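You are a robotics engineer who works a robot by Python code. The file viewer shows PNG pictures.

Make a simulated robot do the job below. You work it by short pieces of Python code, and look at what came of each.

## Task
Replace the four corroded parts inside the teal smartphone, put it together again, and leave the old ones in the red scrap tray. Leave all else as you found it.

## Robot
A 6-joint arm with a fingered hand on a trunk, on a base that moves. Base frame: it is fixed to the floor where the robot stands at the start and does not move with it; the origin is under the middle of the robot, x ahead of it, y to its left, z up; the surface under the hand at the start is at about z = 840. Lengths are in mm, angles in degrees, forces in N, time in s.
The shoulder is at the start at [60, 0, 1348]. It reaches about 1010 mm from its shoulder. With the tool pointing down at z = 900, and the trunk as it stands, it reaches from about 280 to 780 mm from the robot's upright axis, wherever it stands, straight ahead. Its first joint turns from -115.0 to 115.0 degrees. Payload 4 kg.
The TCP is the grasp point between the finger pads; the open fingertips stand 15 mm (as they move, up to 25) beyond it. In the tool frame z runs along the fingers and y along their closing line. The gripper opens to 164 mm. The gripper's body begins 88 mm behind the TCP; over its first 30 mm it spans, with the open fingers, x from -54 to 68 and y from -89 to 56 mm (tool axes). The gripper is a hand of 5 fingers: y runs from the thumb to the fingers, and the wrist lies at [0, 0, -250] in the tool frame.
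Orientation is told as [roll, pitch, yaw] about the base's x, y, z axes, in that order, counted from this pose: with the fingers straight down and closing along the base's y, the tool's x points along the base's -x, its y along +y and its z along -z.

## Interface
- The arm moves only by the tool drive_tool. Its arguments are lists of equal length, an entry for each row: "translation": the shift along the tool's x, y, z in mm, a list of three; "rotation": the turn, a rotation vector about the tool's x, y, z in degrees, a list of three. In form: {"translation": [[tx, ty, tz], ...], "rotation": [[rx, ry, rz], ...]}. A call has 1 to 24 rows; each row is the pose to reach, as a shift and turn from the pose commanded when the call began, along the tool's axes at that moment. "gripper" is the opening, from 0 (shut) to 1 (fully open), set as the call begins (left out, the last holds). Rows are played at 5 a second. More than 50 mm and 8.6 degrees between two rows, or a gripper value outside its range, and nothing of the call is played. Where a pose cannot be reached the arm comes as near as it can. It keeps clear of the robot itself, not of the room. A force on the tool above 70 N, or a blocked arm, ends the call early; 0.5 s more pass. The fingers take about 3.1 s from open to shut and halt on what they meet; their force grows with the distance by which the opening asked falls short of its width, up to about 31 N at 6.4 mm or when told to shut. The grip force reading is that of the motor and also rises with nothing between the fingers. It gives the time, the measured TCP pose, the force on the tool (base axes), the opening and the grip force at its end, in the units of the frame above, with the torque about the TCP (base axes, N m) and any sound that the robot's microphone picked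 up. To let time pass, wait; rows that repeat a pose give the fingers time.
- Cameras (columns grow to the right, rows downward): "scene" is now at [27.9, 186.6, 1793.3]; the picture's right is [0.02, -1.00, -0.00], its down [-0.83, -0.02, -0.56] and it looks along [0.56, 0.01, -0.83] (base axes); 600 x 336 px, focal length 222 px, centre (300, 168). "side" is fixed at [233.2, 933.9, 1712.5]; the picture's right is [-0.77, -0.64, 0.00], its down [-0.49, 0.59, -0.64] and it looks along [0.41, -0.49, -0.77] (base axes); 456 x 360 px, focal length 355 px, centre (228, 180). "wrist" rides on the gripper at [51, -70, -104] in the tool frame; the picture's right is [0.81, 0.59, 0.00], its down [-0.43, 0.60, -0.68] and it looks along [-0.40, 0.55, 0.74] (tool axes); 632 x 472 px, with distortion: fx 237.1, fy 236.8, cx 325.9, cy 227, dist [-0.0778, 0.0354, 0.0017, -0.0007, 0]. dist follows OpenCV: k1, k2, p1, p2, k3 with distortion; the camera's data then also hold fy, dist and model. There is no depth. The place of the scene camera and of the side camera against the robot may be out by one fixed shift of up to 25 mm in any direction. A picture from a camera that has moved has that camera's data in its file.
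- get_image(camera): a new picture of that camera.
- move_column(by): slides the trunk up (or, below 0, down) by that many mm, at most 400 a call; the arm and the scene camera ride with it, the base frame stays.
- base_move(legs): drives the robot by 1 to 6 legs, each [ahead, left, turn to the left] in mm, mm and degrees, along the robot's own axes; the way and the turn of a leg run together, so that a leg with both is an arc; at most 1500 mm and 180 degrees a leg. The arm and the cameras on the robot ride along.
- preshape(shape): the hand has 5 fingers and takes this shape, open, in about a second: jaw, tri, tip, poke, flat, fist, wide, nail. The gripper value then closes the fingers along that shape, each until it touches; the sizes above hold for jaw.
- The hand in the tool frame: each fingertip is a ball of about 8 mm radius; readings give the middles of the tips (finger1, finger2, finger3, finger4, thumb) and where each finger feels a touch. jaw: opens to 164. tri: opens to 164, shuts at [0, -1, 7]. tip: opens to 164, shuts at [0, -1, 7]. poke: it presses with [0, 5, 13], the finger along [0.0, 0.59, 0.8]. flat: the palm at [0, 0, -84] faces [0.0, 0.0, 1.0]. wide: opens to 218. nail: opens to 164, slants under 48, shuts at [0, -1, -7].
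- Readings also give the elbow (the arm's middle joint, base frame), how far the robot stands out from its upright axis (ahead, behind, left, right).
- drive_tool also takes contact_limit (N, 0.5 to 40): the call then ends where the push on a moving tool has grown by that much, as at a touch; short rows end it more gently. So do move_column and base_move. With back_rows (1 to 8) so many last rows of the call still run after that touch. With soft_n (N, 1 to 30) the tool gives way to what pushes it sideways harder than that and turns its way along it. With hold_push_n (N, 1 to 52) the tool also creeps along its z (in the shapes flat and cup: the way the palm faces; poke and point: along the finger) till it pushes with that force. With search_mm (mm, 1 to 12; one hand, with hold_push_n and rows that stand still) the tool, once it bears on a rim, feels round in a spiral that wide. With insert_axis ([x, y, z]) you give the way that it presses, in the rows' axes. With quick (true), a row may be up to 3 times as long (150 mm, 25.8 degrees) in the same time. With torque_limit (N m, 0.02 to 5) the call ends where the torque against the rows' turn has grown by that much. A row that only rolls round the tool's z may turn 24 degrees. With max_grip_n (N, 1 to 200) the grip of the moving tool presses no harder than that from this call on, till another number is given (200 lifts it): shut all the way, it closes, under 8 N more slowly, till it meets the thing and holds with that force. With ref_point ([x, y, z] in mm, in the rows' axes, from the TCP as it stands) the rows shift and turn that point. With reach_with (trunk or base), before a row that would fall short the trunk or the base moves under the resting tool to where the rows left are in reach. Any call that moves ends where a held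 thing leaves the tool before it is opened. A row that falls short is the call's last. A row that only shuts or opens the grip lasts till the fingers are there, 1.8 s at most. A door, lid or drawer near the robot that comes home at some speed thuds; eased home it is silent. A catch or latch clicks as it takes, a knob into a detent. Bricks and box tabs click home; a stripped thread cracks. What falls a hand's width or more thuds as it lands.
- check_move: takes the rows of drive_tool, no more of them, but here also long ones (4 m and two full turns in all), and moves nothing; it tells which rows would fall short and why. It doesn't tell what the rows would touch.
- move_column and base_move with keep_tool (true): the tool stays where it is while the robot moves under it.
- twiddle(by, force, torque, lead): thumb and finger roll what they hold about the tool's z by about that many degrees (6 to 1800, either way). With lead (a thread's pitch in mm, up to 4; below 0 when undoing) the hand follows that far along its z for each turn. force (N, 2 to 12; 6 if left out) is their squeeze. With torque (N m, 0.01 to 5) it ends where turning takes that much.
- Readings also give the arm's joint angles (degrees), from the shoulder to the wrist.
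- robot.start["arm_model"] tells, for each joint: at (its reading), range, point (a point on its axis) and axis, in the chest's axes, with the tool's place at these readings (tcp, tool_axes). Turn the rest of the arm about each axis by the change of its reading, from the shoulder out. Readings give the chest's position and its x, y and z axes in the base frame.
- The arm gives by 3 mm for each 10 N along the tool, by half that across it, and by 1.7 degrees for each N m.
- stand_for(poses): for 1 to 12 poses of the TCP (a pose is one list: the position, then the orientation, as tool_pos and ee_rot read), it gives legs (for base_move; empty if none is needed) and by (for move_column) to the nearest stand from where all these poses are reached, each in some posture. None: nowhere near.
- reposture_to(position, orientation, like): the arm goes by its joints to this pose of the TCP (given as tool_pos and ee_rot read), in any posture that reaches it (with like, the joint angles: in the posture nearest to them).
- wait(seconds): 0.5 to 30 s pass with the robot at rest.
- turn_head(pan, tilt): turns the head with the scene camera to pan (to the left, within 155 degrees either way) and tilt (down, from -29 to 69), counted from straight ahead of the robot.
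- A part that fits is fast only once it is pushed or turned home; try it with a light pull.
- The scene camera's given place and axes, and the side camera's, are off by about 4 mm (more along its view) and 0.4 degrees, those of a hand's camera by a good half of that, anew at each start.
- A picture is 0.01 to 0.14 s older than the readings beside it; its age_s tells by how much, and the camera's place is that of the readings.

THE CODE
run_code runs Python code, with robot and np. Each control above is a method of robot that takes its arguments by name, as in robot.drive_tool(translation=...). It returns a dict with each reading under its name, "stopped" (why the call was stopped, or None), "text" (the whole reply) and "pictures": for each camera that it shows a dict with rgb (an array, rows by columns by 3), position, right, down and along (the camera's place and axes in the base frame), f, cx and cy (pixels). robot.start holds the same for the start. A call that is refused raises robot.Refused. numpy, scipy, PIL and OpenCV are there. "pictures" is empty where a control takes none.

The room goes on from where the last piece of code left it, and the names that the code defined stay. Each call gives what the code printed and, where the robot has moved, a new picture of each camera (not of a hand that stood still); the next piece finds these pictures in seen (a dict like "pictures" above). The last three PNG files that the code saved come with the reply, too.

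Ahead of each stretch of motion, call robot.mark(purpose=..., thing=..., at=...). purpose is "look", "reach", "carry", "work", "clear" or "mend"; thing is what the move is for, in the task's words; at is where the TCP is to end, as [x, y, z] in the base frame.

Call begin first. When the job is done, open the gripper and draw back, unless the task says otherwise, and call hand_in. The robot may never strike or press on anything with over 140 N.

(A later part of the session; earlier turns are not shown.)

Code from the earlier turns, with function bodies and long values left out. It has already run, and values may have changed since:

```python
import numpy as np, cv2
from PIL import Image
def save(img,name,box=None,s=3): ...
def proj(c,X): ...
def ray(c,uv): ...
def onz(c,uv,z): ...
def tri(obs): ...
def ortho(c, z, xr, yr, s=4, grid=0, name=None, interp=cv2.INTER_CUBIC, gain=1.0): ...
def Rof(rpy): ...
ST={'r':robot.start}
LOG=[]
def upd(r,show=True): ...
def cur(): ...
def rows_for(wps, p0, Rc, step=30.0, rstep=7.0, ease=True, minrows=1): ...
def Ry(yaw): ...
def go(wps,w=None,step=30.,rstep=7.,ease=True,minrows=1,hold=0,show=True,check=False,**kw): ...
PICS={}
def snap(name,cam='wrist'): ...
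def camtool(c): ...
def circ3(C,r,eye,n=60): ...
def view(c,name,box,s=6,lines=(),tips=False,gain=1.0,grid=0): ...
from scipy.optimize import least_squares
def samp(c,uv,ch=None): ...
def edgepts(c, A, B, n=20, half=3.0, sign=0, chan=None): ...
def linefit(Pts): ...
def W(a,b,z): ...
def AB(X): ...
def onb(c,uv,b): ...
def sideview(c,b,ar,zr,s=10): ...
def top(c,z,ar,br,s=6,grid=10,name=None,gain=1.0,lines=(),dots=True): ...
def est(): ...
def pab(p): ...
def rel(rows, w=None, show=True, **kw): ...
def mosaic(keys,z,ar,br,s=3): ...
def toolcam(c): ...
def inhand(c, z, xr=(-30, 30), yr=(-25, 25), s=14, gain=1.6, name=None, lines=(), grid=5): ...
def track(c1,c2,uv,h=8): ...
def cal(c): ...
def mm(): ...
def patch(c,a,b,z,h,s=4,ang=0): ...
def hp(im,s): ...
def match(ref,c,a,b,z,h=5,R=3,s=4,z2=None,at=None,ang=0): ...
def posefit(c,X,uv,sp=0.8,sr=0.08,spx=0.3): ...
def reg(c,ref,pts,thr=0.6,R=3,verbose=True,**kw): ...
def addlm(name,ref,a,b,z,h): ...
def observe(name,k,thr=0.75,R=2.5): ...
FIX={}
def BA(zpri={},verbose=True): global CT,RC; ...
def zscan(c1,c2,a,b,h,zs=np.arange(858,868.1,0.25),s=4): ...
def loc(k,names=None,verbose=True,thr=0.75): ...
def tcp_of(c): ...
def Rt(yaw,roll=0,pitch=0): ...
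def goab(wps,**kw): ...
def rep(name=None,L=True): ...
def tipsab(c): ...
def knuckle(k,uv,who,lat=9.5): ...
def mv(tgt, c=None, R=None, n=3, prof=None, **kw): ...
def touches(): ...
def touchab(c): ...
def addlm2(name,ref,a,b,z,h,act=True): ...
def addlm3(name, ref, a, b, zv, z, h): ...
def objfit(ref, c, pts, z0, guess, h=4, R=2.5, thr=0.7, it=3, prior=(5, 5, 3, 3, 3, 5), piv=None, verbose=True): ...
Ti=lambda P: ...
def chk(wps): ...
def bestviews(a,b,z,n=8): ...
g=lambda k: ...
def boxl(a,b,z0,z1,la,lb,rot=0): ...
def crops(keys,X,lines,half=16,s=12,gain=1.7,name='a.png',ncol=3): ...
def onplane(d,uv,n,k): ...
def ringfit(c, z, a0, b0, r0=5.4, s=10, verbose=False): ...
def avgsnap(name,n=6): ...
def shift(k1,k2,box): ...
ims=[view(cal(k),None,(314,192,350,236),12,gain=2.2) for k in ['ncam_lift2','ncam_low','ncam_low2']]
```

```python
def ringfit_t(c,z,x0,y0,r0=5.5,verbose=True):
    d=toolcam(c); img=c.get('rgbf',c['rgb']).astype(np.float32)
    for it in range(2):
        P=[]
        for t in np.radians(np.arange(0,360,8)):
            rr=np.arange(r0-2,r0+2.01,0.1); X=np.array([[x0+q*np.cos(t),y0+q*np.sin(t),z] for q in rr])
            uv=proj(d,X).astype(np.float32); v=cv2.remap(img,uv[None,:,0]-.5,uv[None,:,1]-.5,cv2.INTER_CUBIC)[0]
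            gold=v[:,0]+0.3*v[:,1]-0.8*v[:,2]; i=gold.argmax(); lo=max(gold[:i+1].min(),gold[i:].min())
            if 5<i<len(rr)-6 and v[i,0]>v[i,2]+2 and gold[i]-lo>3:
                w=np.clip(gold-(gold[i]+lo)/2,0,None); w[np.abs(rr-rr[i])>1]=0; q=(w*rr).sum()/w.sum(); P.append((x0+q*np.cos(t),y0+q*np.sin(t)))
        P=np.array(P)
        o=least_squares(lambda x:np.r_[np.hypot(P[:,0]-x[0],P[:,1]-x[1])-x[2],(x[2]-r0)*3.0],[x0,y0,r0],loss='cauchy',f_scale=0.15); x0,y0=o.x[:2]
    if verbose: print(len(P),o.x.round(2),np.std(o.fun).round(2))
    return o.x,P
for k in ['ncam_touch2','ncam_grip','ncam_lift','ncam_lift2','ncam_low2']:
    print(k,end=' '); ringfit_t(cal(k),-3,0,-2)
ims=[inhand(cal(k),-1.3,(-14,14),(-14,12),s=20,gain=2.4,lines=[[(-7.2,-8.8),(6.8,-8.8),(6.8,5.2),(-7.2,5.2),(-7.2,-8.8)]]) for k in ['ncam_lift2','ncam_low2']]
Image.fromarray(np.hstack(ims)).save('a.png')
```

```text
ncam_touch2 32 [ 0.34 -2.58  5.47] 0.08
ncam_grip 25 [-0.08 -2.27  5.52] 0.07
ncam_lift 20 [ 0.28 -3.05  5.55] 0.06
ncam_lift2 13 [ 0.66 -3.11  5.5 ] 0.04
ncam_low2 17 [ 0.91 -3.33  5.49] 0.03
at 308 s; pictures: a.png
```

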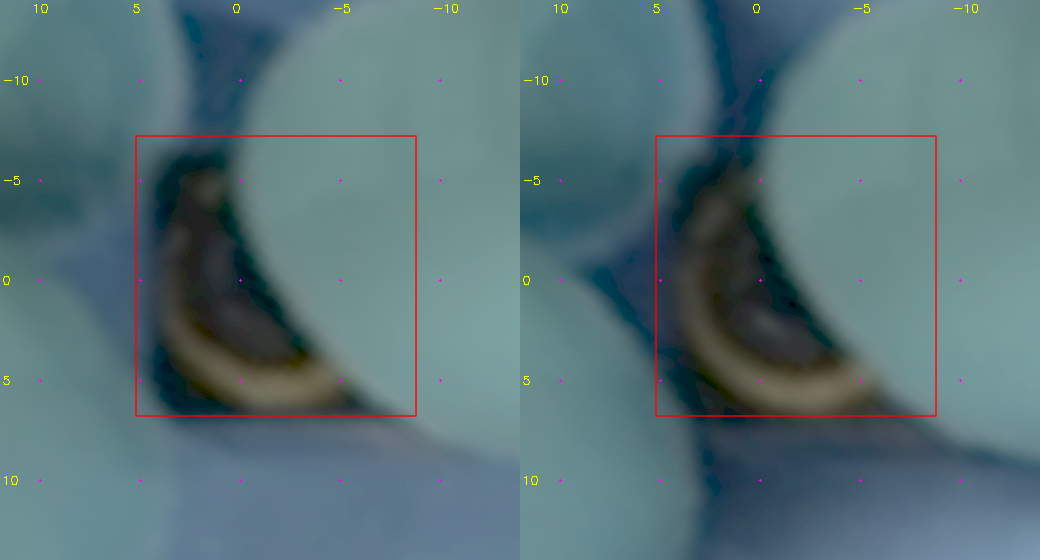

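```python
import re
def tch(L):
    m=re.search(r'touch: (\[.*\])',L['text'])
    if not m: return None
    return eval(m.group(1).replace('-,','None,').replace('-]','None]'))
for i,L in enumerate(LOG):
    t=tch(L)
    if t is None: continue
    f=L['fingertips']; s=''
    for j,n in ((1,'f2'),(2,'f3'),(4,'th')):
        if t[j] is None: s+=f' {n} -'+' '*18; continue
        o=np.array(t[j])-f[j]; u=-np.array(f[j][:2])/np.hypot(*f[j][:2])
        u={1:np.array([-.588,-.809]),2:np.array([.588,-.809]),4:np.array([0,1.])}[j]
        s+=f' {n} in{o[:2]@u:5.1f} lat{o[0]*u[1]-o[1]*u[0]:5.1f} dn{o[2]:5.1f}'
    print(f"{L.get('time',0):6.1f} {L.get('shape','')[:4]:4s} w{L['width']:5.1f} g{L['grasp_force']:5.1f} z{L['tool_pos'][2]:6.1f} Fz{L['force'][2]:5.1f}",s)
```

```text
n  1.4 lat  4.6 dn  8.8 th in  6.9 lat -0.4 dn  3.5
  65.3 tip  w 85.4 g  0.1 z 870.6 Fz -0.9  f2 -                   f3 -                   th in  6.7 lat -1.1 dn -1.4
  67.2 tip  w 72.2 g  9.3 z 870.4 Fz -0.2  f2 in  2.3 lat -5.1 dn  6.3 f3 in  2.9 lat  4.3 dn  6.8 th in  6.2 lat  0.1 dn -0.1
  69.2 tip  w 58.7 g 20.2 z 876.1 Fz  8.2  f2 in  1.0 lat -2.5 dn  6.4 f3 in -1.0 lat  3.7 dn  7.5 th in -2.5 lat -3.3 dn  6.4
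  80.1 nail w 75.2 g  0.0 z 873.3 Fz  1.8  f2 -                   f3 -                   th in  3.5 lat -0.6 dn  4.8
  83.2 nail w 75.2 g  0.1 z 874.6 Fz  0.6  f2 -                   f3 -                   th in -1.4 lat  0.7 dn  6.7
  88.0 nail w 70.6 g  0.0 z 872.0 Fz  2.5  f2 -                   f3 -                   th in -1.6 lat -0.2 dn  8.1
  88.4 nail w 70.6 g  0.0 z 872.0 Fz  3.1  f2 in  1.3 lat -2.1 dn  9.3 f3 -                   th in -0.3 lat -1.0 dn  7.7
 108.3 tip  w 65.2 g  0.0 z 879.6 Fz  0.3  f2 -                   f3 -                   th in -1.8 lat  0.4 dn  8.3
 109.0 tip  w 64.9 g  0.0 z 878.9 Fz  1.4  f2 -                   f3 -                   th in -3.0 lat  1.2 dn  8.0
 109.9 tip  w 63.1 g  4.8 z 878.8 Fz  2.6  f2 in  0.4 lat -2.9 dn  8.0 f3 in -0.1 lat  2.9 dn  7.6 th in -3.0 lat -0.5 dn  9.7
 111.4 tip  w 63.0 g  5.3 z 891.8 Fz  0.2  f2 in  0.3 lat -3.7 dn  8.2 f3 in -0.5 lat  2.9 dn  7.6 th in -2.2 lat -0.6 dn  8.0
 115.8 tip  w 63.0 g  5.4 z 869.4 Fz -0.7  f2 in -0.2 lat -3.5 dn  8.3 f3 in -0.3 lat  3.0 dn  8.3 th in -1.6 lat -0.7 dn  8.7
 117.7 tip  w 63.1 g  4.7 z 863.9 Fz  1.7  f2 in  0.4 lat -3.0 dn  7.7 f3 in  0.8 lat  3.2 dn  8.0 th in -2.2 lat -0.6 dn  8.1
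 124.7 tip  w 50.2 g  0.2 z 879.3 Fz  1.8  f2 -                   f3 -                   th in -0.6 lat -1.9 dn  8.6
 126.6 tip  w 42.4 g  7.4 z 879.6 Fz  3.8  f2 in  1.4 lat -4.1 dn  8.6 f3 in -0.0 lat  3.8 dn  7.2 th in -1.7 lat  2.2 dn  6.5
 132.3 tip  w 48.5 g  0.1 z 878.1 Fz  1.1  f2 in  1.3 lat -3.5 dn  9.8 f3 -                   th in  0.7 lat  0.1 dn  8.0
 134.1 tip  w 44.1 g  4.7 z 878.0 Fz  3.3  f2 in  1.4 lat -3.3 dn  7.9 f3 in  1.4 lat  5.9 dn  7.5 th in -1.5 lat -3.0 dn  9.0
 135.3 tip  w 44.2 g  5.2 z 905.3 Fz  0.5  f2 in  1.2 lat -4.1 dn  8.9 f3 in  1.9 lat  3.5 dn  8.3 th in -1.0 lat  2.7 dn 10.1
 138.8 tip  w 44.2 g  4.5 z 872.6 Fz  0.4  f2 in  0.9 lat -3.4 dn  9.2 f3 in  3.1 lat  3.5 dn  8.6 th in -1.2 lat  2.4 dn  7.7
 140.8 tip  w 44.1 g  4.7 z 864.4 Fz -0.5  f2 in  1.0 lat -4.2 dn  7.2 f3 in -0.1 lat  4.2 dn  8.7 th in -2.3 lat -2.2 dn  8.2
 149.6 nail w 38.4 g  0.1 z 863.3 Fz  0.4  f2 in  1.3 lat -1.2 dn  7.8 f3 in  0.5 lat -0.4 dn  8.1 th -                  
 151.6 nail w 27.6 g  4.9 z 862.8 Fz  1.2  f2 in  3.7 lat -4.8 dn  7.3 f3 in  3.7 lat  3.7 dn  7.1 th in  4.7 lat -0.5 dn  7.2
 157.2 nail w 37.1 g  0.0 z 862.8 Fz  0.1  f2 in  1.8 lat -1.7 dn  7.0 f3 -                   th -                  
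 159.3 nail w 27.6 g  4.7 z 862.5 Fz  4.3  f2 in  3.3 lat -3.5 dn  5.9 f3 in  4.9 lat  2.3 dn  6.7 th in  4.9 lat -0.7 dn  6.8
 160.5 nail w 26.8 g  4.8 z 890.6 Fz -0.2  f2 in  3.7 lat -3.8 dn  6.4 f3 in  4.2 lat  2.2 dn  7.2 th in  4.8 lat  0.2 dn  7.0
 163.9 nail w 26.8 g  4.5 z 860.0 Fz  0.6  f2 in  4.0 lat -3.7 dn  6.6 f3 in  4.9 lat  2.7 dn  6.3 th in  4.3 lat  0.8 dn  7.0
 165.6 nail w 26.8 g  5.0 z 850.4 Fz  2.5  f2 in  3.9 lat -4.5 dn  7.3 f3 in  4.5 lat  2.4 dn  6.3 th in  4.4 lat  1.2 dn  7.1
 166.6 nail w 26.8 g  5.2 z 849.2 Fz  6.6  f2 in  3.4 lat -4.5 dn  7.4 f3 in  4.0 lat  2.4 dn  6.3 th in  5.1 lat  0.2 dn  7.3
 178.9 tip  w 49.9 g  0.0 z 877.7 Fz  2.1  f2 -                   f3 -                   th in  0.2 lat -0.5 dn  6.8
 180.8 tip  w 46.7 g 12.5 z 877.5 Fz  5.7  f2 in  1.1 lat -4.3 dn  9.1 f3 in  0.8 lat  5.2 dn  9.0 th in -2.6 lat  1.4 dn  8.6
 186.4 tip  w 49.9 g  0.1 z 879.6 Fz  1.4  f2 -                   f3 -                   th in  0.8 lat -0.2 dn  7.3
 188.1 tip  w 46.5 g  6.5 z 878.5 Fz  2.5  f2 in -0.3 lat -4.1 dn  8.0 f3 in  0.9 lat  3.7 dn  8.1 th in -1.6 lat  1.5 dn  9.4
 189.9 tip  w 46.2 g  6.2 z 910.3 Fz -1.1  f2 in -0.2 lat -4.0 dn  7.3 f3 in -0.5 lat  4.2 dn  7.0 th in -2.2 lat  1.5 dn  7.9
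 194.0 tip  w 45.9 g  6.1 z 894.6 Fz  0.2  f2 in  1.3 lat -3.3 dn  8.0 f3 in -0.1 lat  5.1 dn  8.5 th in -2.3 lat  1.2 dn 10.4
 196.5 tip  w 46.6 g  6.1 z 863.1 Fz  0.3  f2 in  0.1 lat -4.6 dn  9.4 f3 in  0.4 lat  5.0 dn  7.9 th in -1.2 lat  0.7 dn 10.0
 205.9 nail w 19.7 g  0.0 z 860.9 Fz  1.6  f2 -                   f3 in  4.7 lat  3.3 dn  7.4 th in  5.4 lat -5.1 dn  7.5
 208.8 nail w 14.8 g  6.9 z 860.3 Fz  2.5  f2 in  5.0 lat  2.6 dn  7.5 f3 in  3.8 lat -2.8 dn  6.2 th in  4.9 lat  0.6 dn  7.2
 210.4 nail w 12.3 g  7.6 z 863.9 Fz  1.1  f2 in  5.4 lat  4.1 dn  5.0 f3 -                   th -                  
 216.7 nail w 18.6 g  0.1 z 859.2 Fz  1.2  f2 -                   f3 in  0.9 lat  4.6 dn  6.5 th -                  
 217.8 nail w 18.4 g  0.1 z 859.0 Fz  5.2  f2 in  3.9 lat -3.6 dn  8.0 f3 in  1.1 lat  2.8 dn  6.8 th -                  
 219.5 nail w 11.6 g 18.2 z 859.8 Fz  5.3  f2 in  3.6 lat  4.9 dn  7.8 f3 in  6.7 lat -2.7 dn  5.3 th in  4.6 lat -0.2 dn  7.1
 221.6 nail w 11.0 g 12.4 z 866.2 Fz  0.4  f2 in  5.1 lat  4.2 dn  6.5 f3 in  4.5 lat -2.9 dn  5.4 th in  4.9 lat -3.9 dn  7.5
 235.0 tip  w 31.5 g  0.0 z 859.4 Fz  0.0  f2 in  1.1 lat -5.5 dn  8.7 f3 -                   th -                  
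 238.0 tip  w  2.6 g  5.8 z 859.9 Fz  0.3  f2 in  4.0 lat -0.4 dn  1.7 f3 in  3.7 lat -1.5 dn  0.4 th in  4.5 lat  0.0 dn  0.3
 240.6 tip  w  2.7 g  5.8 z 872.0 Fz -0.1  f2 in  5.4 lat  0.0 dn  0.1 f3 in  4.3 lat -0.2 dn -0.3 th in  4.7 lat -0.3 dn  0.5
 242.4 tip  w  2.3 g  6.0 z 860.3 Fz  0.5  f2 in  5.1 lat  0.1 dn  2.4 f3 in  5.0 lat -0.4 dn  0.2 th in  4.7 lat  0.4 dn  0.7
 253.6 nail w 17.5 g  0.1 z 860.0 Fz  1.5  f2 -                   f3 in-11.6 lat  3.2 dn  3.8 th in  3.5 lat  4.3 dn  8.1
 255.5 nail w  9.8 g  3.0 z 860.8 Fz  8.9  f2 in  5.2 lat -2.3 dn  5.7 f3 in -2.3 lat  2.5 dn  4.5 th in  4.2 lat -1.1 dn  6.7
 256.8 nail w  9.3 g 17.3 z 860.8 Fz  7.6  f2 in  3.3 lat -2.9 dn  6.1 f3 in  1.3 lat  4.0 dn  6.2 th in  5.7 lat -0.8 dn  6.7
 259.2 nail w  8.2 g 17.2 z 868.8 Fz  0.1  f2 in  6.1 lat -1.6 dn  5.8 f3 in  4.7 lat  2.6 dn  7.0 th in  5.2 lat -0.6 dn  7.2
 263.5 nail w  9.5 g  5.9 z 863.0 Fz  0.0  f2 in  4.7 lat -4.2 dn  8.1 f3 in  5.4 lat  5.3 dn  7.7 th in  5.4 lat  2.1 dn  8.9
 265.4 nail w  9.3 g  6.0 z 852.0 Fz  2.5  f2 in  5.7 lat -3.9 dn  7.2 f3 in  5.6 lat  5.7 dn  6.8 th in  4.4 lat  3.4 dn  7.7
 274.2 nail w 13.9 g  0.2 z 859.5 Fz  1.1  f2 -                   f3 in  5.3 lat  4.2 dn  7.5 th -                  
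 276.1 nail w  3.6 g  3.3 z 860.7 Fz  5.4  f2 in  4.3 lat -1.2 dn  6.1 f3 in  5.3 lat -0.1 dn  6.5 th in  5.8 lat -0.4 dn  7.7
 277.0 nail w  3.6 g 15.3 z 860.6 Fz  5.0  f2 in  4.6 lat -0.5 dn  6.5 f3 in  4.6 lat  0.1 dn  6.1 th in  5.2 lat  0.6 dn  6.8
 279.1 nail w  2.8 g 16.0 z 868.1 Fz -0.7  f2 in  4.3 lat -0.9 dn  6.1 f3 in  5.8 lat -0.1 dn  5.7 th in  4.3 lat  0.5 dn  6.8
 283.7 nail w  3.6 g  6.9 z 863.7 Fz  1.1  f2 in  5.0 lat  2.5 dn  4.2 f3 in  5.0 lat -1.4 dn  6.4 th in  4.2 lat  0.4 dn  6.2
 285.8 nail w  3.6 g  6.6 z 851.2 Fz  2.2  f2 in  5.9 lat  2.1 dn  4.1 f3 in  4.8 lat -0.7 dn  6.6 th in  3.9 lat  0.5 dn  6.5
 292.8 nail w 18.1 g  0.0 z 850.6 Fz  1.7  f2 -                   f3 -                   th in-20.8 lat -3.7 dn  1.9
 301.7 nail w 12.3 g  3.6 z 845.2 Fz  2.7  f2 in  5.2 lat -2.2 dn  5.2 f3 in  6.2 lat  2.5 dn  5.4 th in  4.6 lat -1.9 dn  6.6
 303.2 nail w 11.8 g  2.8 z 873.6 Fz -0.6  f2 in  5.3 lat -3.0 dn  5.5 f3 in  6.4 lat  3.2 dn  5.6 th in  5.1 lat -4.0 dn  6.0
 305.2 nail w 11.0 g  3.3 z 873.4 Fz  0.0  f2 in  5.4 lat -2.8 dn  6.4 f3 in  6.8 lat  2.5 dn  5.5 th in  6.1 lat -3.1 dn  7.6
 306.3 nail w 11.4 g  2.1 z 847.7 Fz -0.3  f2 in  5.9 lat -2.9 dn  6.9 f3 in  5.4 lat  2.8 dn  5.6 th in  4.9 lat  1.3 dn  7.0
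 308.3 nail w 11.4 g  2.2 z 847.8 Fz -0.4  f2 in  5.5 lat -2.3 dn  7.0 f3 in  6.3 lat  3.1 dn  5.3 th in  5.4 lat  1.6 dn  6.9
at 308 s; pictures: none, as the robot has not moved
```

```python
robot.mark(purpose='mend',thing='new camera module (deeper grip)',at=W(96.3,-186.0,843.2).tolist())
r=rel([(0,0,-0.3),(0,0,-0.6),(0,0,-2.5),(0,0,-4.0),(0,0,-4.7)],w=21,max_grip_n=200,contact_limit=3)
c=rep('ncam_touch3',L=False); touchab(c)
ringfit_t(c,-5,0,-2)
inhand(c,-3.7,(-16,16),(-16,14),s=18,gain=2.2,name='a.png',lines=[[(-7,-8.9),(7,-8.9),(7,5.1),(-7,5.1),(-7,-8.9)]]); print(tipsab(c))
```

```text
t 310.6 pos [698.1, -115.1, 843.1] rot [-0.3, 0.0, 176.3] F [-0.7, -0.2, -1.1] M [0.0, 0.01, -0.02] w 20.5 g 0.1 stop stopped in row 5: the force on the tool changed by as much as was asked; the commanded pose now lies on the row's line, as far along as the tool got
   > joints allow a turn about the tool's z of: [100.0, -240.0]
   > stopped in row 5: the force on the tool changed by as much as was asked; the commanded pose now lies on the row's line, as far along as the tool got
at [  97.2  -185.05  843.1 ] yaw -173.65 tips [[106.1, -35.0, -5.4], [10.6, 15.5, -6.2], [-11.0, 13.0, -6.9], [-107.4, -35.2, -6.3], [0.0, -18.3, -7.2]]
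40 [ 0.21 -2.81  5.38] 0.11
[[ 198.78 -138.56  848.68]
 [ 109.46 -199.31  849.22]
 [  87.71 -199.22  849.93]
 [ -13.43 -161.98  849.58]
 [  95.18 -166.9   850.4 ]]
at 311 s; pictures: scene, wrist, side, a.png
```

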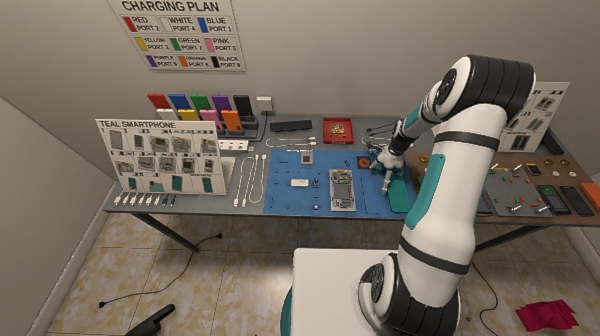

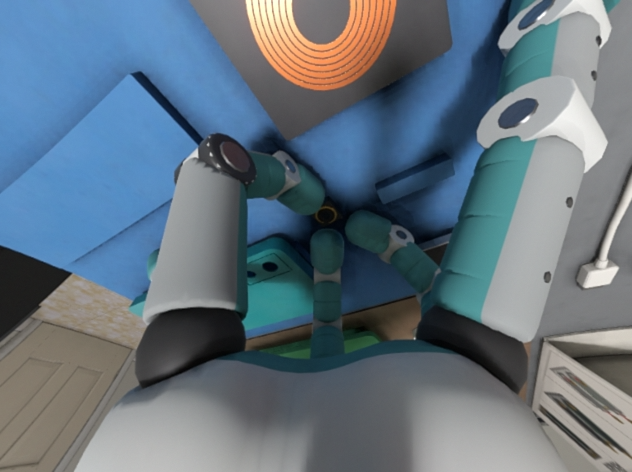

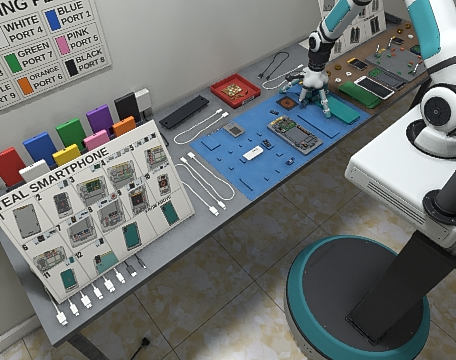

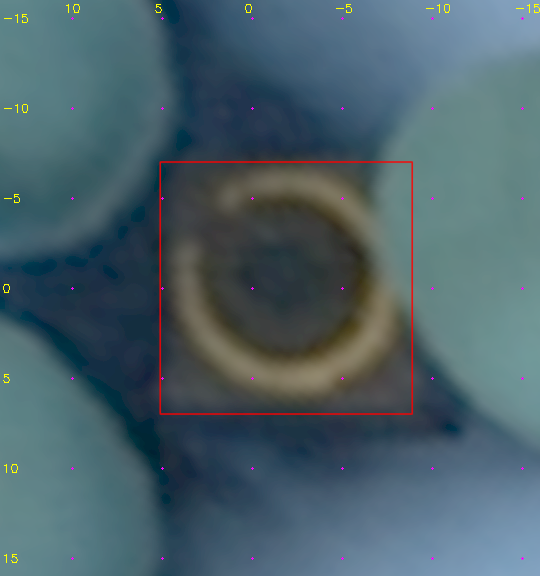

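```python
avgsnap('ncam_touch3',8)
r=rel([(0,0,0)]*5,w=0,max_grip_n=2)
c=rep('ncam_grip3',L=False); touchab(c); avgsnap('ncam_grip3',6)
ringfit_t(cal('ncam_grip3'),-5,0,-2)
Lb=[[(-7,-8.9),(7,-8.9),(7,5.1),(-7,5.1),(-7,-8.9)]]
ims=[inhand(cal(k),-3.7,(-14,14),(-16,12),s=20,gain=2.2) for k in ['ncam_touch3','ncam_grip3']]
Image.fromarray(np.hstack(ims)).save('a.png')
```

```text
t 312.2 pos [697.3, -116.1, 844.9] rot [-0.2, 0.1, 176.3] F [-0.7, 0.4, 2.1] M [0.03, 0.0, -0.02] w 12.3 g 2.2 stop None
   > mean force: [-0.2, -0.23, 1.1]
   > touch: [-, [6.9, 6.1, -2.2], [-7.0, 4.8, -3.3], -, [-0.2, -8.5, -2.3]]
   > joints allow a turn about the tool's z of: [100.0, -240.0]
at [  96.59 -186.17  844.9 ] yaw -173.65 tips [[106.1, -34.9, -5.3], [7.8, 12.5, -7.9], [-8.0, 12.3, -8.0], [-106.1, -34.2, -5.4], [-0.3, -14.3, -9.0]]
  touch f2 [ 104.12 -191.48  847.09] off [-0.9 -6.4  5.7]
  touch f3 [  90.16 -191.73  848.17] off [ 1.  -7.5  4.7]
  touch th [  95.45 -177.76  847.23] off [0.1 5.8 6.7]
22 [ 0.41 -3.44  5.48] 0.05
at 312 s; pictures: scene, wrist, side, a.png
```

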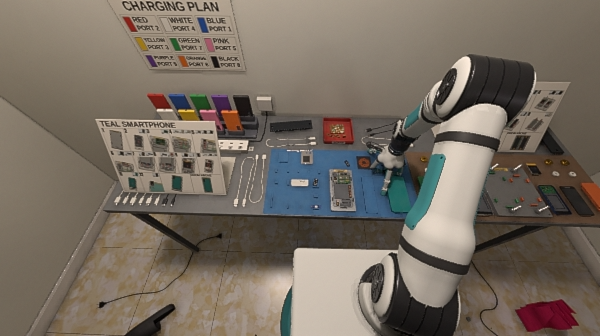

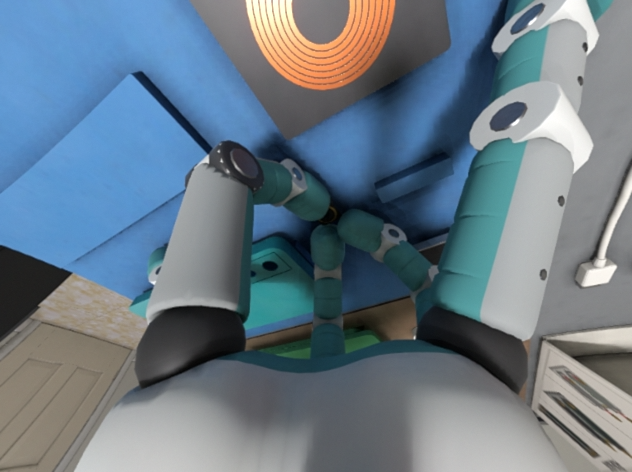

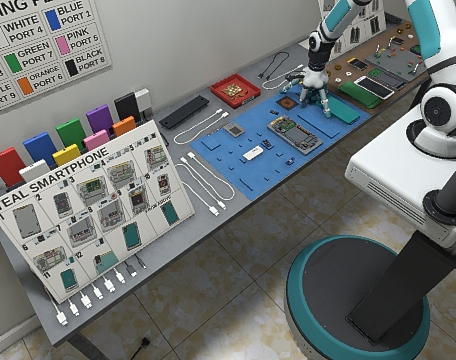

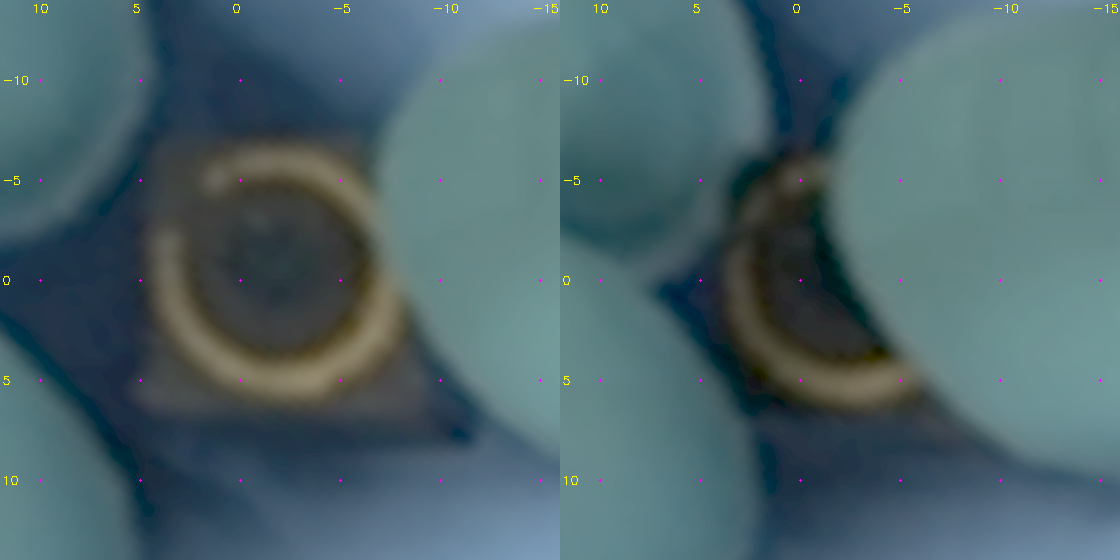

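```python
robot.mark(purpose='carry',thing='new camera module',at=W(62.2,25,862).tolist())
r=rel([(0,0,1.5),(0,0,4),(0,0,6)],max_grip_n=1.5); print(ST['r']['fingertips'])
avgsnap('ncam_l1',6); ringfit_t(cal('ncam_l1'),-5,0.4,-3.5)
r=upd(robot.wait(seconds=2)); print(ST['r']['fingertips'])
avgsnap('ncam_l2',6); ringfit_t(cal('ncam_l2'),-5,0.4,-3.5)
print(shift('ncam_l1','ncam_l2',(329,205,340,221)))
ims=[view(cal(k),None,(314,192,350,236),12,gain=2.2) for k in ['ncam_grip3','ncam_l1','ncam_l2']]
Image.fromarray(np.hstack(ims)).save('a.png')
```

```text
t 313.1 pos [697.3, -115.3, 849.3] rot [-0.2, 0.1, 176.3] F [-0.1, 0.9, 0.0] M [0.02, -0.02, -0.01] w 12.0 g 1.6 stop None
   > touch: [-, [7.0, 6.5, -0.4], [-6.3, 6.2, -0.4], -, [-2.6, -8.1, -1.4]]
   > joints allow a turn about the tool's z of: [100.0, -240.0]
[[105.8, -35.3, -6.7], [8.7, 11.2, -7.6], [-9.1, 10.7, -6.4], [-106.1, -34.2, -5.4], [-0.1, -13.2, -7.9]]
13 [ 0.86 -3.92  5.5 ] 0.07
t 315.1 pos [697.6, -115.3, 849.4] rot [-0.2, 0.1, 176.3] F [-0.2, 0.0, 0.0] M [-0.02, 0.01, 0.02] w 11.9 g 1.7 stop None
   > mean force: [0.02, -0.08, -0.08]
   > touch: [-, [7.5, 5.8, 0.2], [-7.0, 6.0, -1.0], -, [-3.4, -8.2, 0.2]]
[[107.1, -34.8, -6.1], [8.5, 11.5, -6.8], [-9.1, 10.7, -6.4], [-106.9, -33.8, -6.6], [-0.1, -13.2, -7.9]]
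13 [ 0.88 -3.93  5.5 ] 0.05
(array([ 0.01, -0.03,  0.95,  0.46]), np.float64(1.33))
at 315 s; pictures: scene, wrist, side, a.png
```

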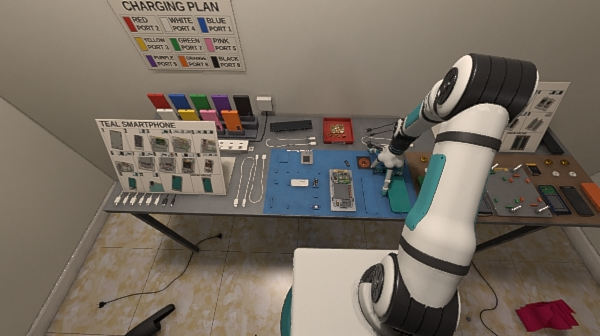

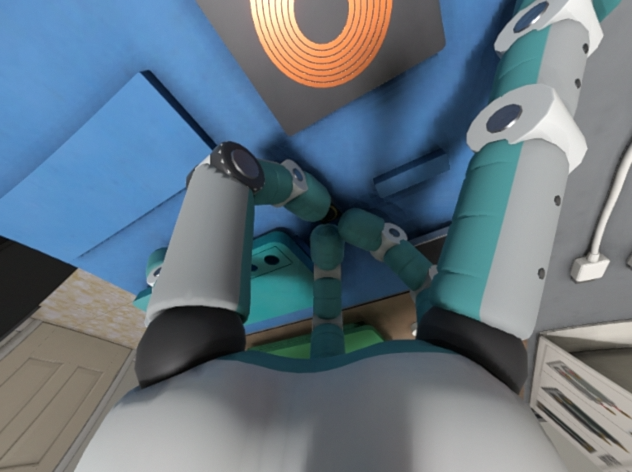

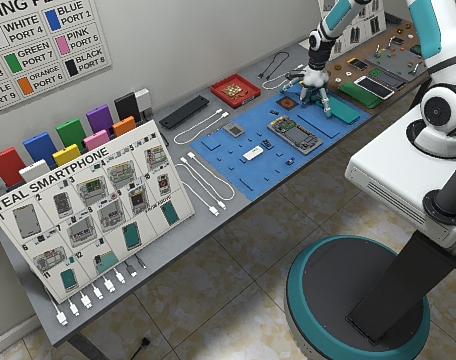

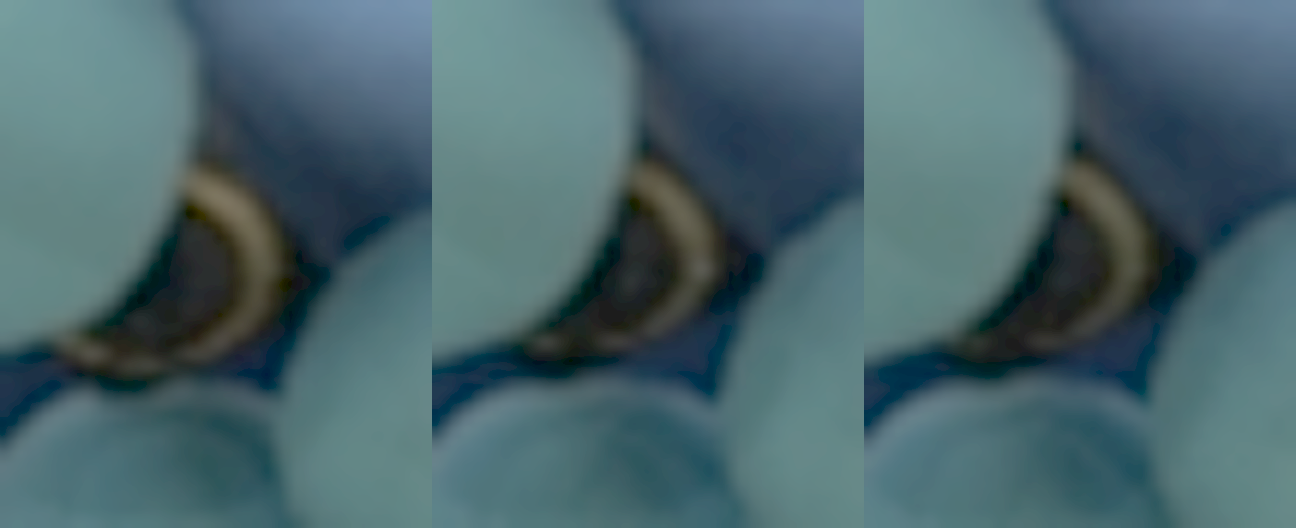

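```python
r=goab([(97,-184,866,-168),(92,-140,881,-115),(80,-60,882,-20)],step=30,rstep=8)
if r['stopped'] is None and 'touch' in r['text']:
    r=goab([(66,12,880,70),(62.6,25,871,90)],step=30,rstep=8)
c=rep('ncam_over'); avgsnap('ncam_overA',8)
print(tipsab(c))
top(c,858,(35,95),(-5,55),s=14,gain=1.5,grid=5,name='a.png')
view(cal('ncam_overA'),'b.png',(304,172,364,242),13,gain=1.8)
```

```text
t 320.3 pos [703.1, 11.2, 881.5] rot [-0.1, 0.1, -30.0] F [0.3, -0.1, 0.1] M [-0.01, -0.01, -0.01] w 11.5 g 1.6 stop None
   > touch: [-, [7.1, 5.8, -1.3], [-7.5, 5.9, 0.0], -, [0.2, -8.1, 0.1]]
   > joints allow a turn about the tool's z of: [240.0, -100.0]
t 324.4 pos [701.2, 98.2, 872.4] rot [-0.1, 0.1, 80.1] F [-0.3, -0.2, 0.3] M [0.01, 0.02, 0.01] w 10.1 g 1.5 stop None
   > touch: [-, [6.8, 5.6, -0.5], [-6.4, 4.7, -0.2], -, [0.3, -9.0, 0.1]]
   > joints allow a turn about the tool's z of: [340.0, 0.0]
at [ 63.03  25.52 872.4 ] yaw -269.85 tips [[107.9, -35.3, -6.7], [8.4, 11.7, -6.7], [-7.5, 10.8, -8.1], [-106.9, -33.8, -6.6], [0.3, -13.8, -6.2]]
loc ncam_over 4 tcp [ 61.73  24.41 872.38] [  -0.1     0.11 -269.87] res {'ear': 0.8, 'lab1': 0.6, 'lab2': 0.9, 'shA': 0.4}
[[ 97.27 -83.4  879.34]
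 [ 50.04  15.99 879.07]
 [ 50.9   31.9  880.44]
 [ 95.27 131.4  878.83]
 [ 75.52  24.15 878.6 ]]
at 324 s; pictures: scene, wrist, side, a.png, b.png
```

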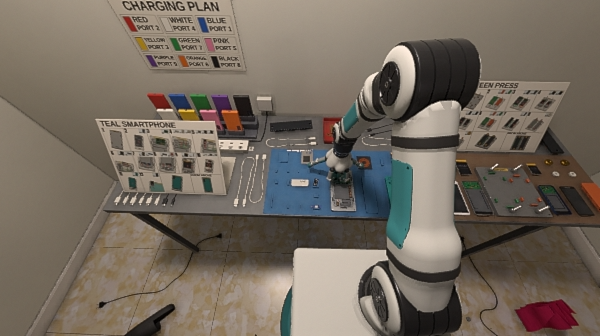

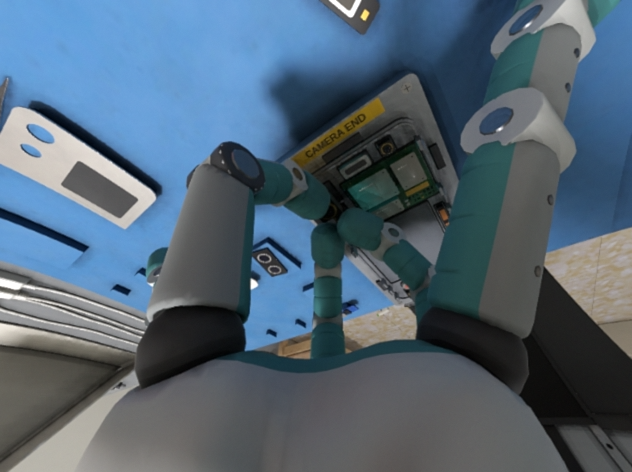

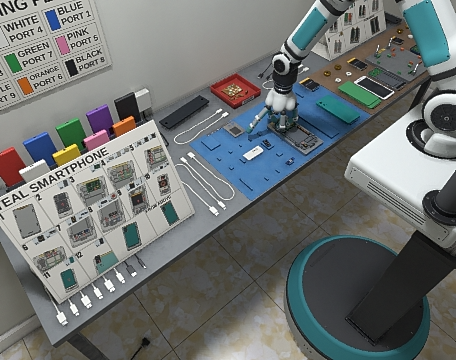

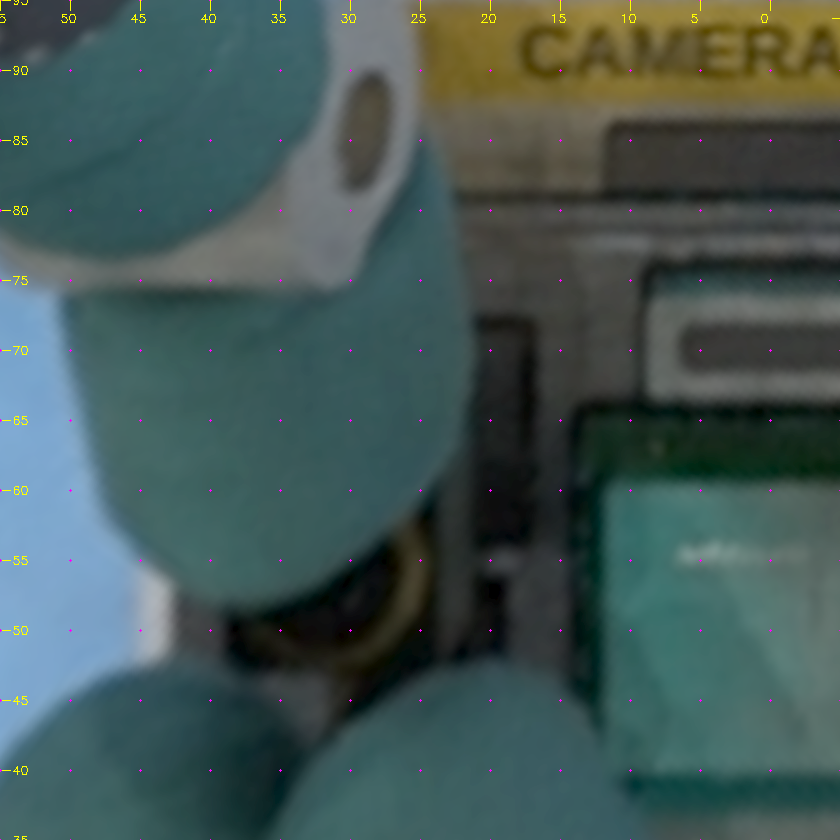

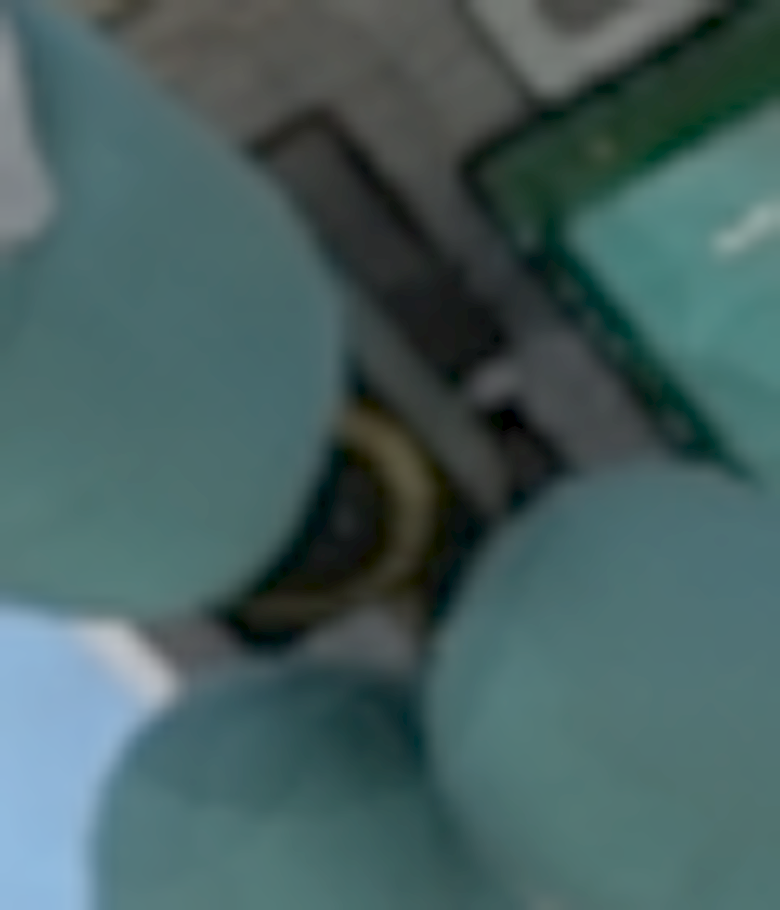

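```python
avgsnap('ncam_overA',24)
cA=PICS['ncam_overA']; cF=dict(FIX['ncam_over']); cF['rgb']=cA['rgb']; cF['rgbf']=cA['rgbf']
def ortho_t(c,z,xr,yr,s=24,lo=0,hi=90,gam=1.5,lines=(),grid=2):
    d=toolcam(c); xs=xr[0]+(np.arange(int((xr[1]-xr[0])*s))+.5)/s; ys=yr[1]-(np.arange(int((yr[1]-yr[0])*s))+.5)/s
    X,Y=np.meshgrid(xs,ys,indexing='ij'); uv=proj(d,np.stack([X,Y,np.full_like(X,z)],-1)).astype(np.float32)
    im=cv2.remap(c.get('rgbf',c['rgb']).astype(np.float32),uv[...,0]-.5,uv[...,1]-.5,cv2.INTER_LANCZOS4)
    im=np.ascontiguousarray((255*np.clip((im-lo)/(hi-lo),0,1)**(1/gam)).astype(np.uint8))
    for x in range(int(np.ceil(xr[0]/grid))*grid,int(xr[1])+1,grid):
        r=int((x-xr[0])*s); cv2.putText(im,str(x),(2,r+4),0,0.4,(255,255,0),1)
        for y in range(int(np.ceil(yr[0]/grid))*grid,int(yr[1])+1,grid): cv2.circle(im,(int((yr[1]-y)*s),r),1,(255,0,255),-1)
    for y in range(int(np.ceil(yr[0]/grid))*grid,int(yr[1])+1,grid): cv2.putText(im,str(y),(int((yr[1]-y)*s)-8,12),0,0.4,(255,255,0),1)
    for l in lines:
        l=np.asarray(l,float)
        if l.shape[1]==3:
            p=np.array(d['position']); l=p+(l-p)*((z-p[2])/(l[:,2]-p[2]))[:,None]
        uv=np.stack([(yr[1]-l[:,1])*s,(l[:,0]-xr[0])*s],1)-.5
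        cv2.polylines(im,[np.round(uv*16).astype(np.int32)],False,(255,0,0),1,cv2.LINE_AA,4)
    return im
ringfit_t(cal('ncam_overA'),-5,0.9,-3.9)
A=ortho_t(cal('ncam_overA'),-0.8,(-10,18),(-20,10),s=24,hi=70)
B=ortho_t(cal('ncam_l2'),-0.8,(-10,18),(-20,10),s=24,hi=70)
Image.fromarray(np.hstack([A,B])).save('a.png')
```

```text
16 [ 1.75 -5.26  5.47] 0.1
at 324 s; pictures: a.png
```

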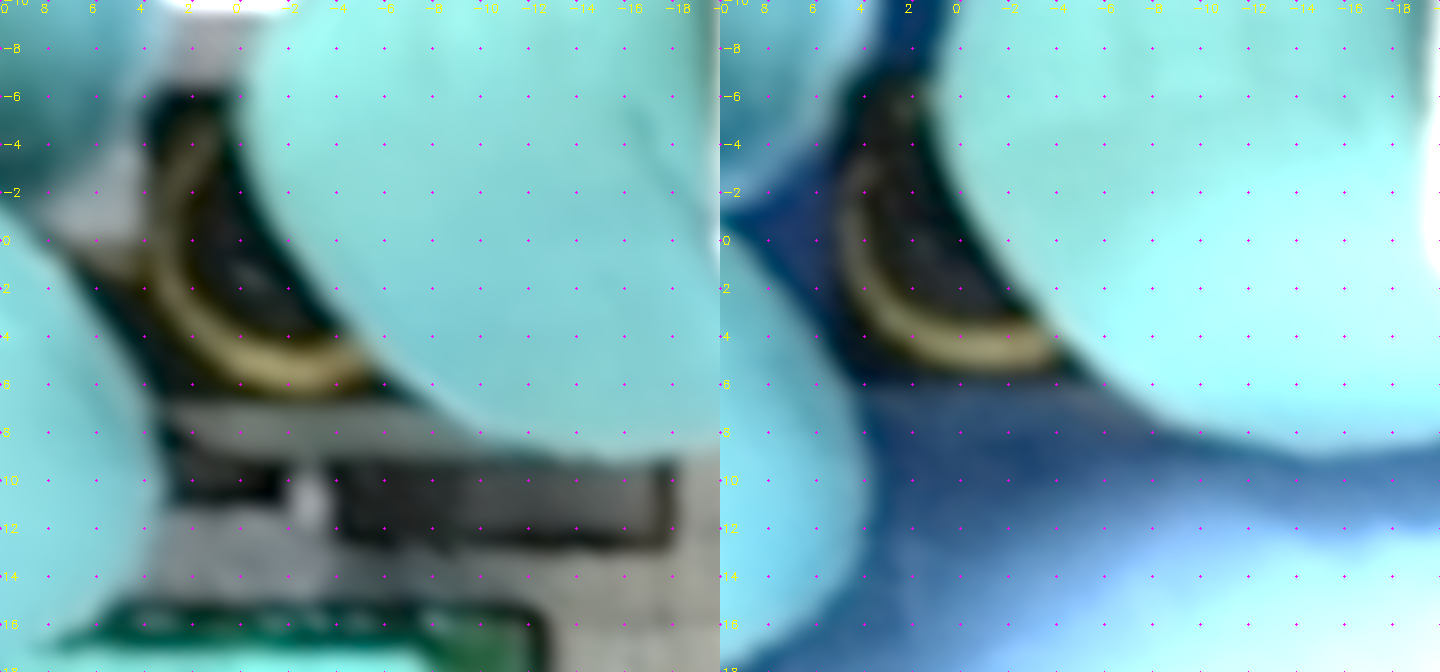

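```python
FIX['ncam_over']=cF; PICS['ncam_over']['rgb']=cA['rgb']
r=mv((61.9,24.75,865.4),cF,prof=[(0.6,0.45),(1,0.85),(1,1)])
snap('ncam_low3'); avgsnap('ncam_low3',16)
for n,(a,b,zv,z,h) in {'o_ear':(70,5,858,860.8,5),'o_brd':(63,11,858,859.5,4),'o_lab':(92,8,858,853.8,6),'o_lab2':(92,-12,858,853.8,6),'o_fc':(70,-21,858,861,5),'o_sh':(42,-10,858,861.8,5)}.items(): addlm3(n,'ncam_over',a,b,zv,z,h)
c=loc('ncam_low3',names=['o_ear','o_brd','o_lab','o_lab2','o_fc','o_sh']); print(ST['r']['fingertips'])
ringfit_t(c,-5,1.75,-5.2)
A=ortho_t(cal('ncam_overA'),-0.8,(-10,18),(-20,10),s=24,hi=70)
B=ortho_t(c,-0.8,(-10,18),(-20,10),s=24,hi=70)
Image.fromarray(np.hstack([A,B])).save('a.png')
```

```text
cmd d [ 0.17  0.34 -6.98]
t 325.4 pos [701.6, 98.1, 865.7] rot [-0.1, 0.1, 80.1] F [1.0, 1.1, 0.3] M [0.04, 0.01, -0.01] w 10.0 g 1.7 stop None
   > touch: [-, [6.5, 5.6, -0.7], [-6.2, 6.5, 0.5], -, [0.7, -8.6, 0.7]]
   > joints allow a turn about the tool's z of: [340.0, 0.0]
loc ncam_low3 6 tcp [ 62.65  24.19 866.06] [  -0.1     0.1  -269.86] res {'o_ear': 0.1, 'o_brd': 0.1, 'o_lab': 0.1, 'o_lab2': 0.1, 'o_fc': 0.2, 'o_sh': 0.1}
[[107.9, -35.3, -6.7], [8.4, 11.7, -6.7], [-7.5, 10.8, -8.1], [-106.9, -33.8, -6.6], [0.3, -13.8, -6.2]]
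20 [ 1.71 -5.17  5.48] 0.13
at 325 s; pictures: scene, wrist, side, a.png
```

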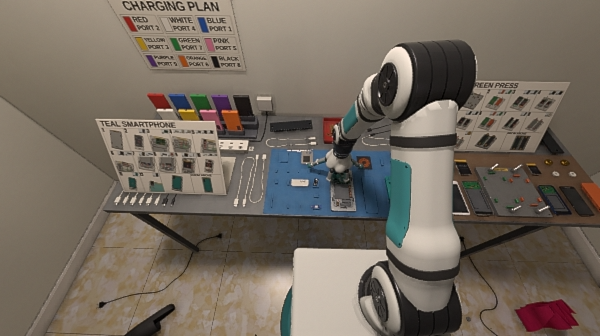

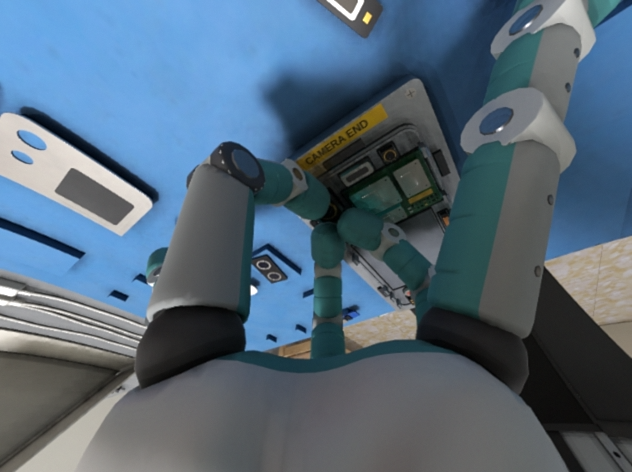

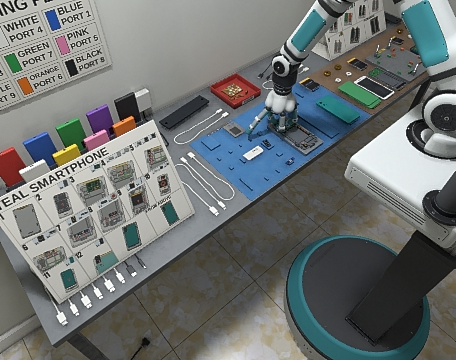

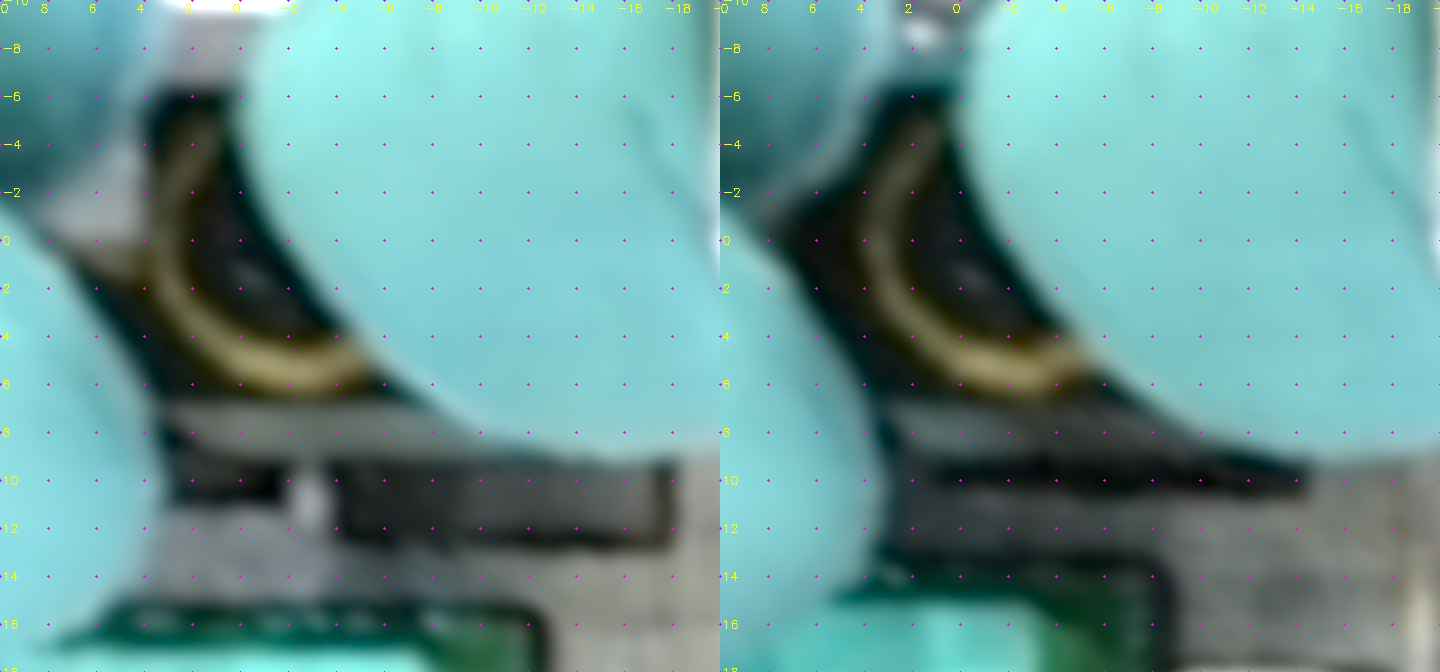

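```python
OL=['o_ear','o_brd','o_lab','o_lab2','o_fc','o_sh']
def look(name,names=None,n=10):
    snap(name); avgsnap(name,n); c=loc(name,names=names); 
    print('joints',re.search(r'joint angles[^\n]*',ST['r']['text']).group(0)); return c
r=rel([(-0.5,0.35,-0.6),(-0.9,0.65,-1.3)])
c=look('ncam_low4',OL); ringfit_t(c,-5,1.75,-5.2)
B=ortho_t(c,-0.8,(-10,18),(-20,10),s=24,hi=70); Image.fromarray(B).save('a.png')
```

```text
t 326.1 pos [699.0, 98.8, 865.1] rot [-0.1, 0.1, 80.1] F [-0.3, -0.1, 0.3] M [0.0, 0.02, 0.01] w 10.1 g 1.7 stop None
   > touch: [-, [7.1, 5.4, -0.4], [-7.1, 5.5, 0.4], -, [1.3, -9.0, -0.2]]
   > joints allow a turn about the tool's z of: [340.0, 0.0]
loc ncam_low4 3 tcp [ 61.49  25.09 864.59] [  -0.1     0.1  -269.85] res {'o_lab': 0.2, 'o_lab2': 0.1, 'o_fc': 0.1}
joints joint angles: [-7.8, 36.9, 0.0, 116.2, -0.2, 26.7, -171.6]
20 [ 1.76 -5.27  5.49] 0.09
at 326 s; pictures: scene, wrist, side, a.png
```

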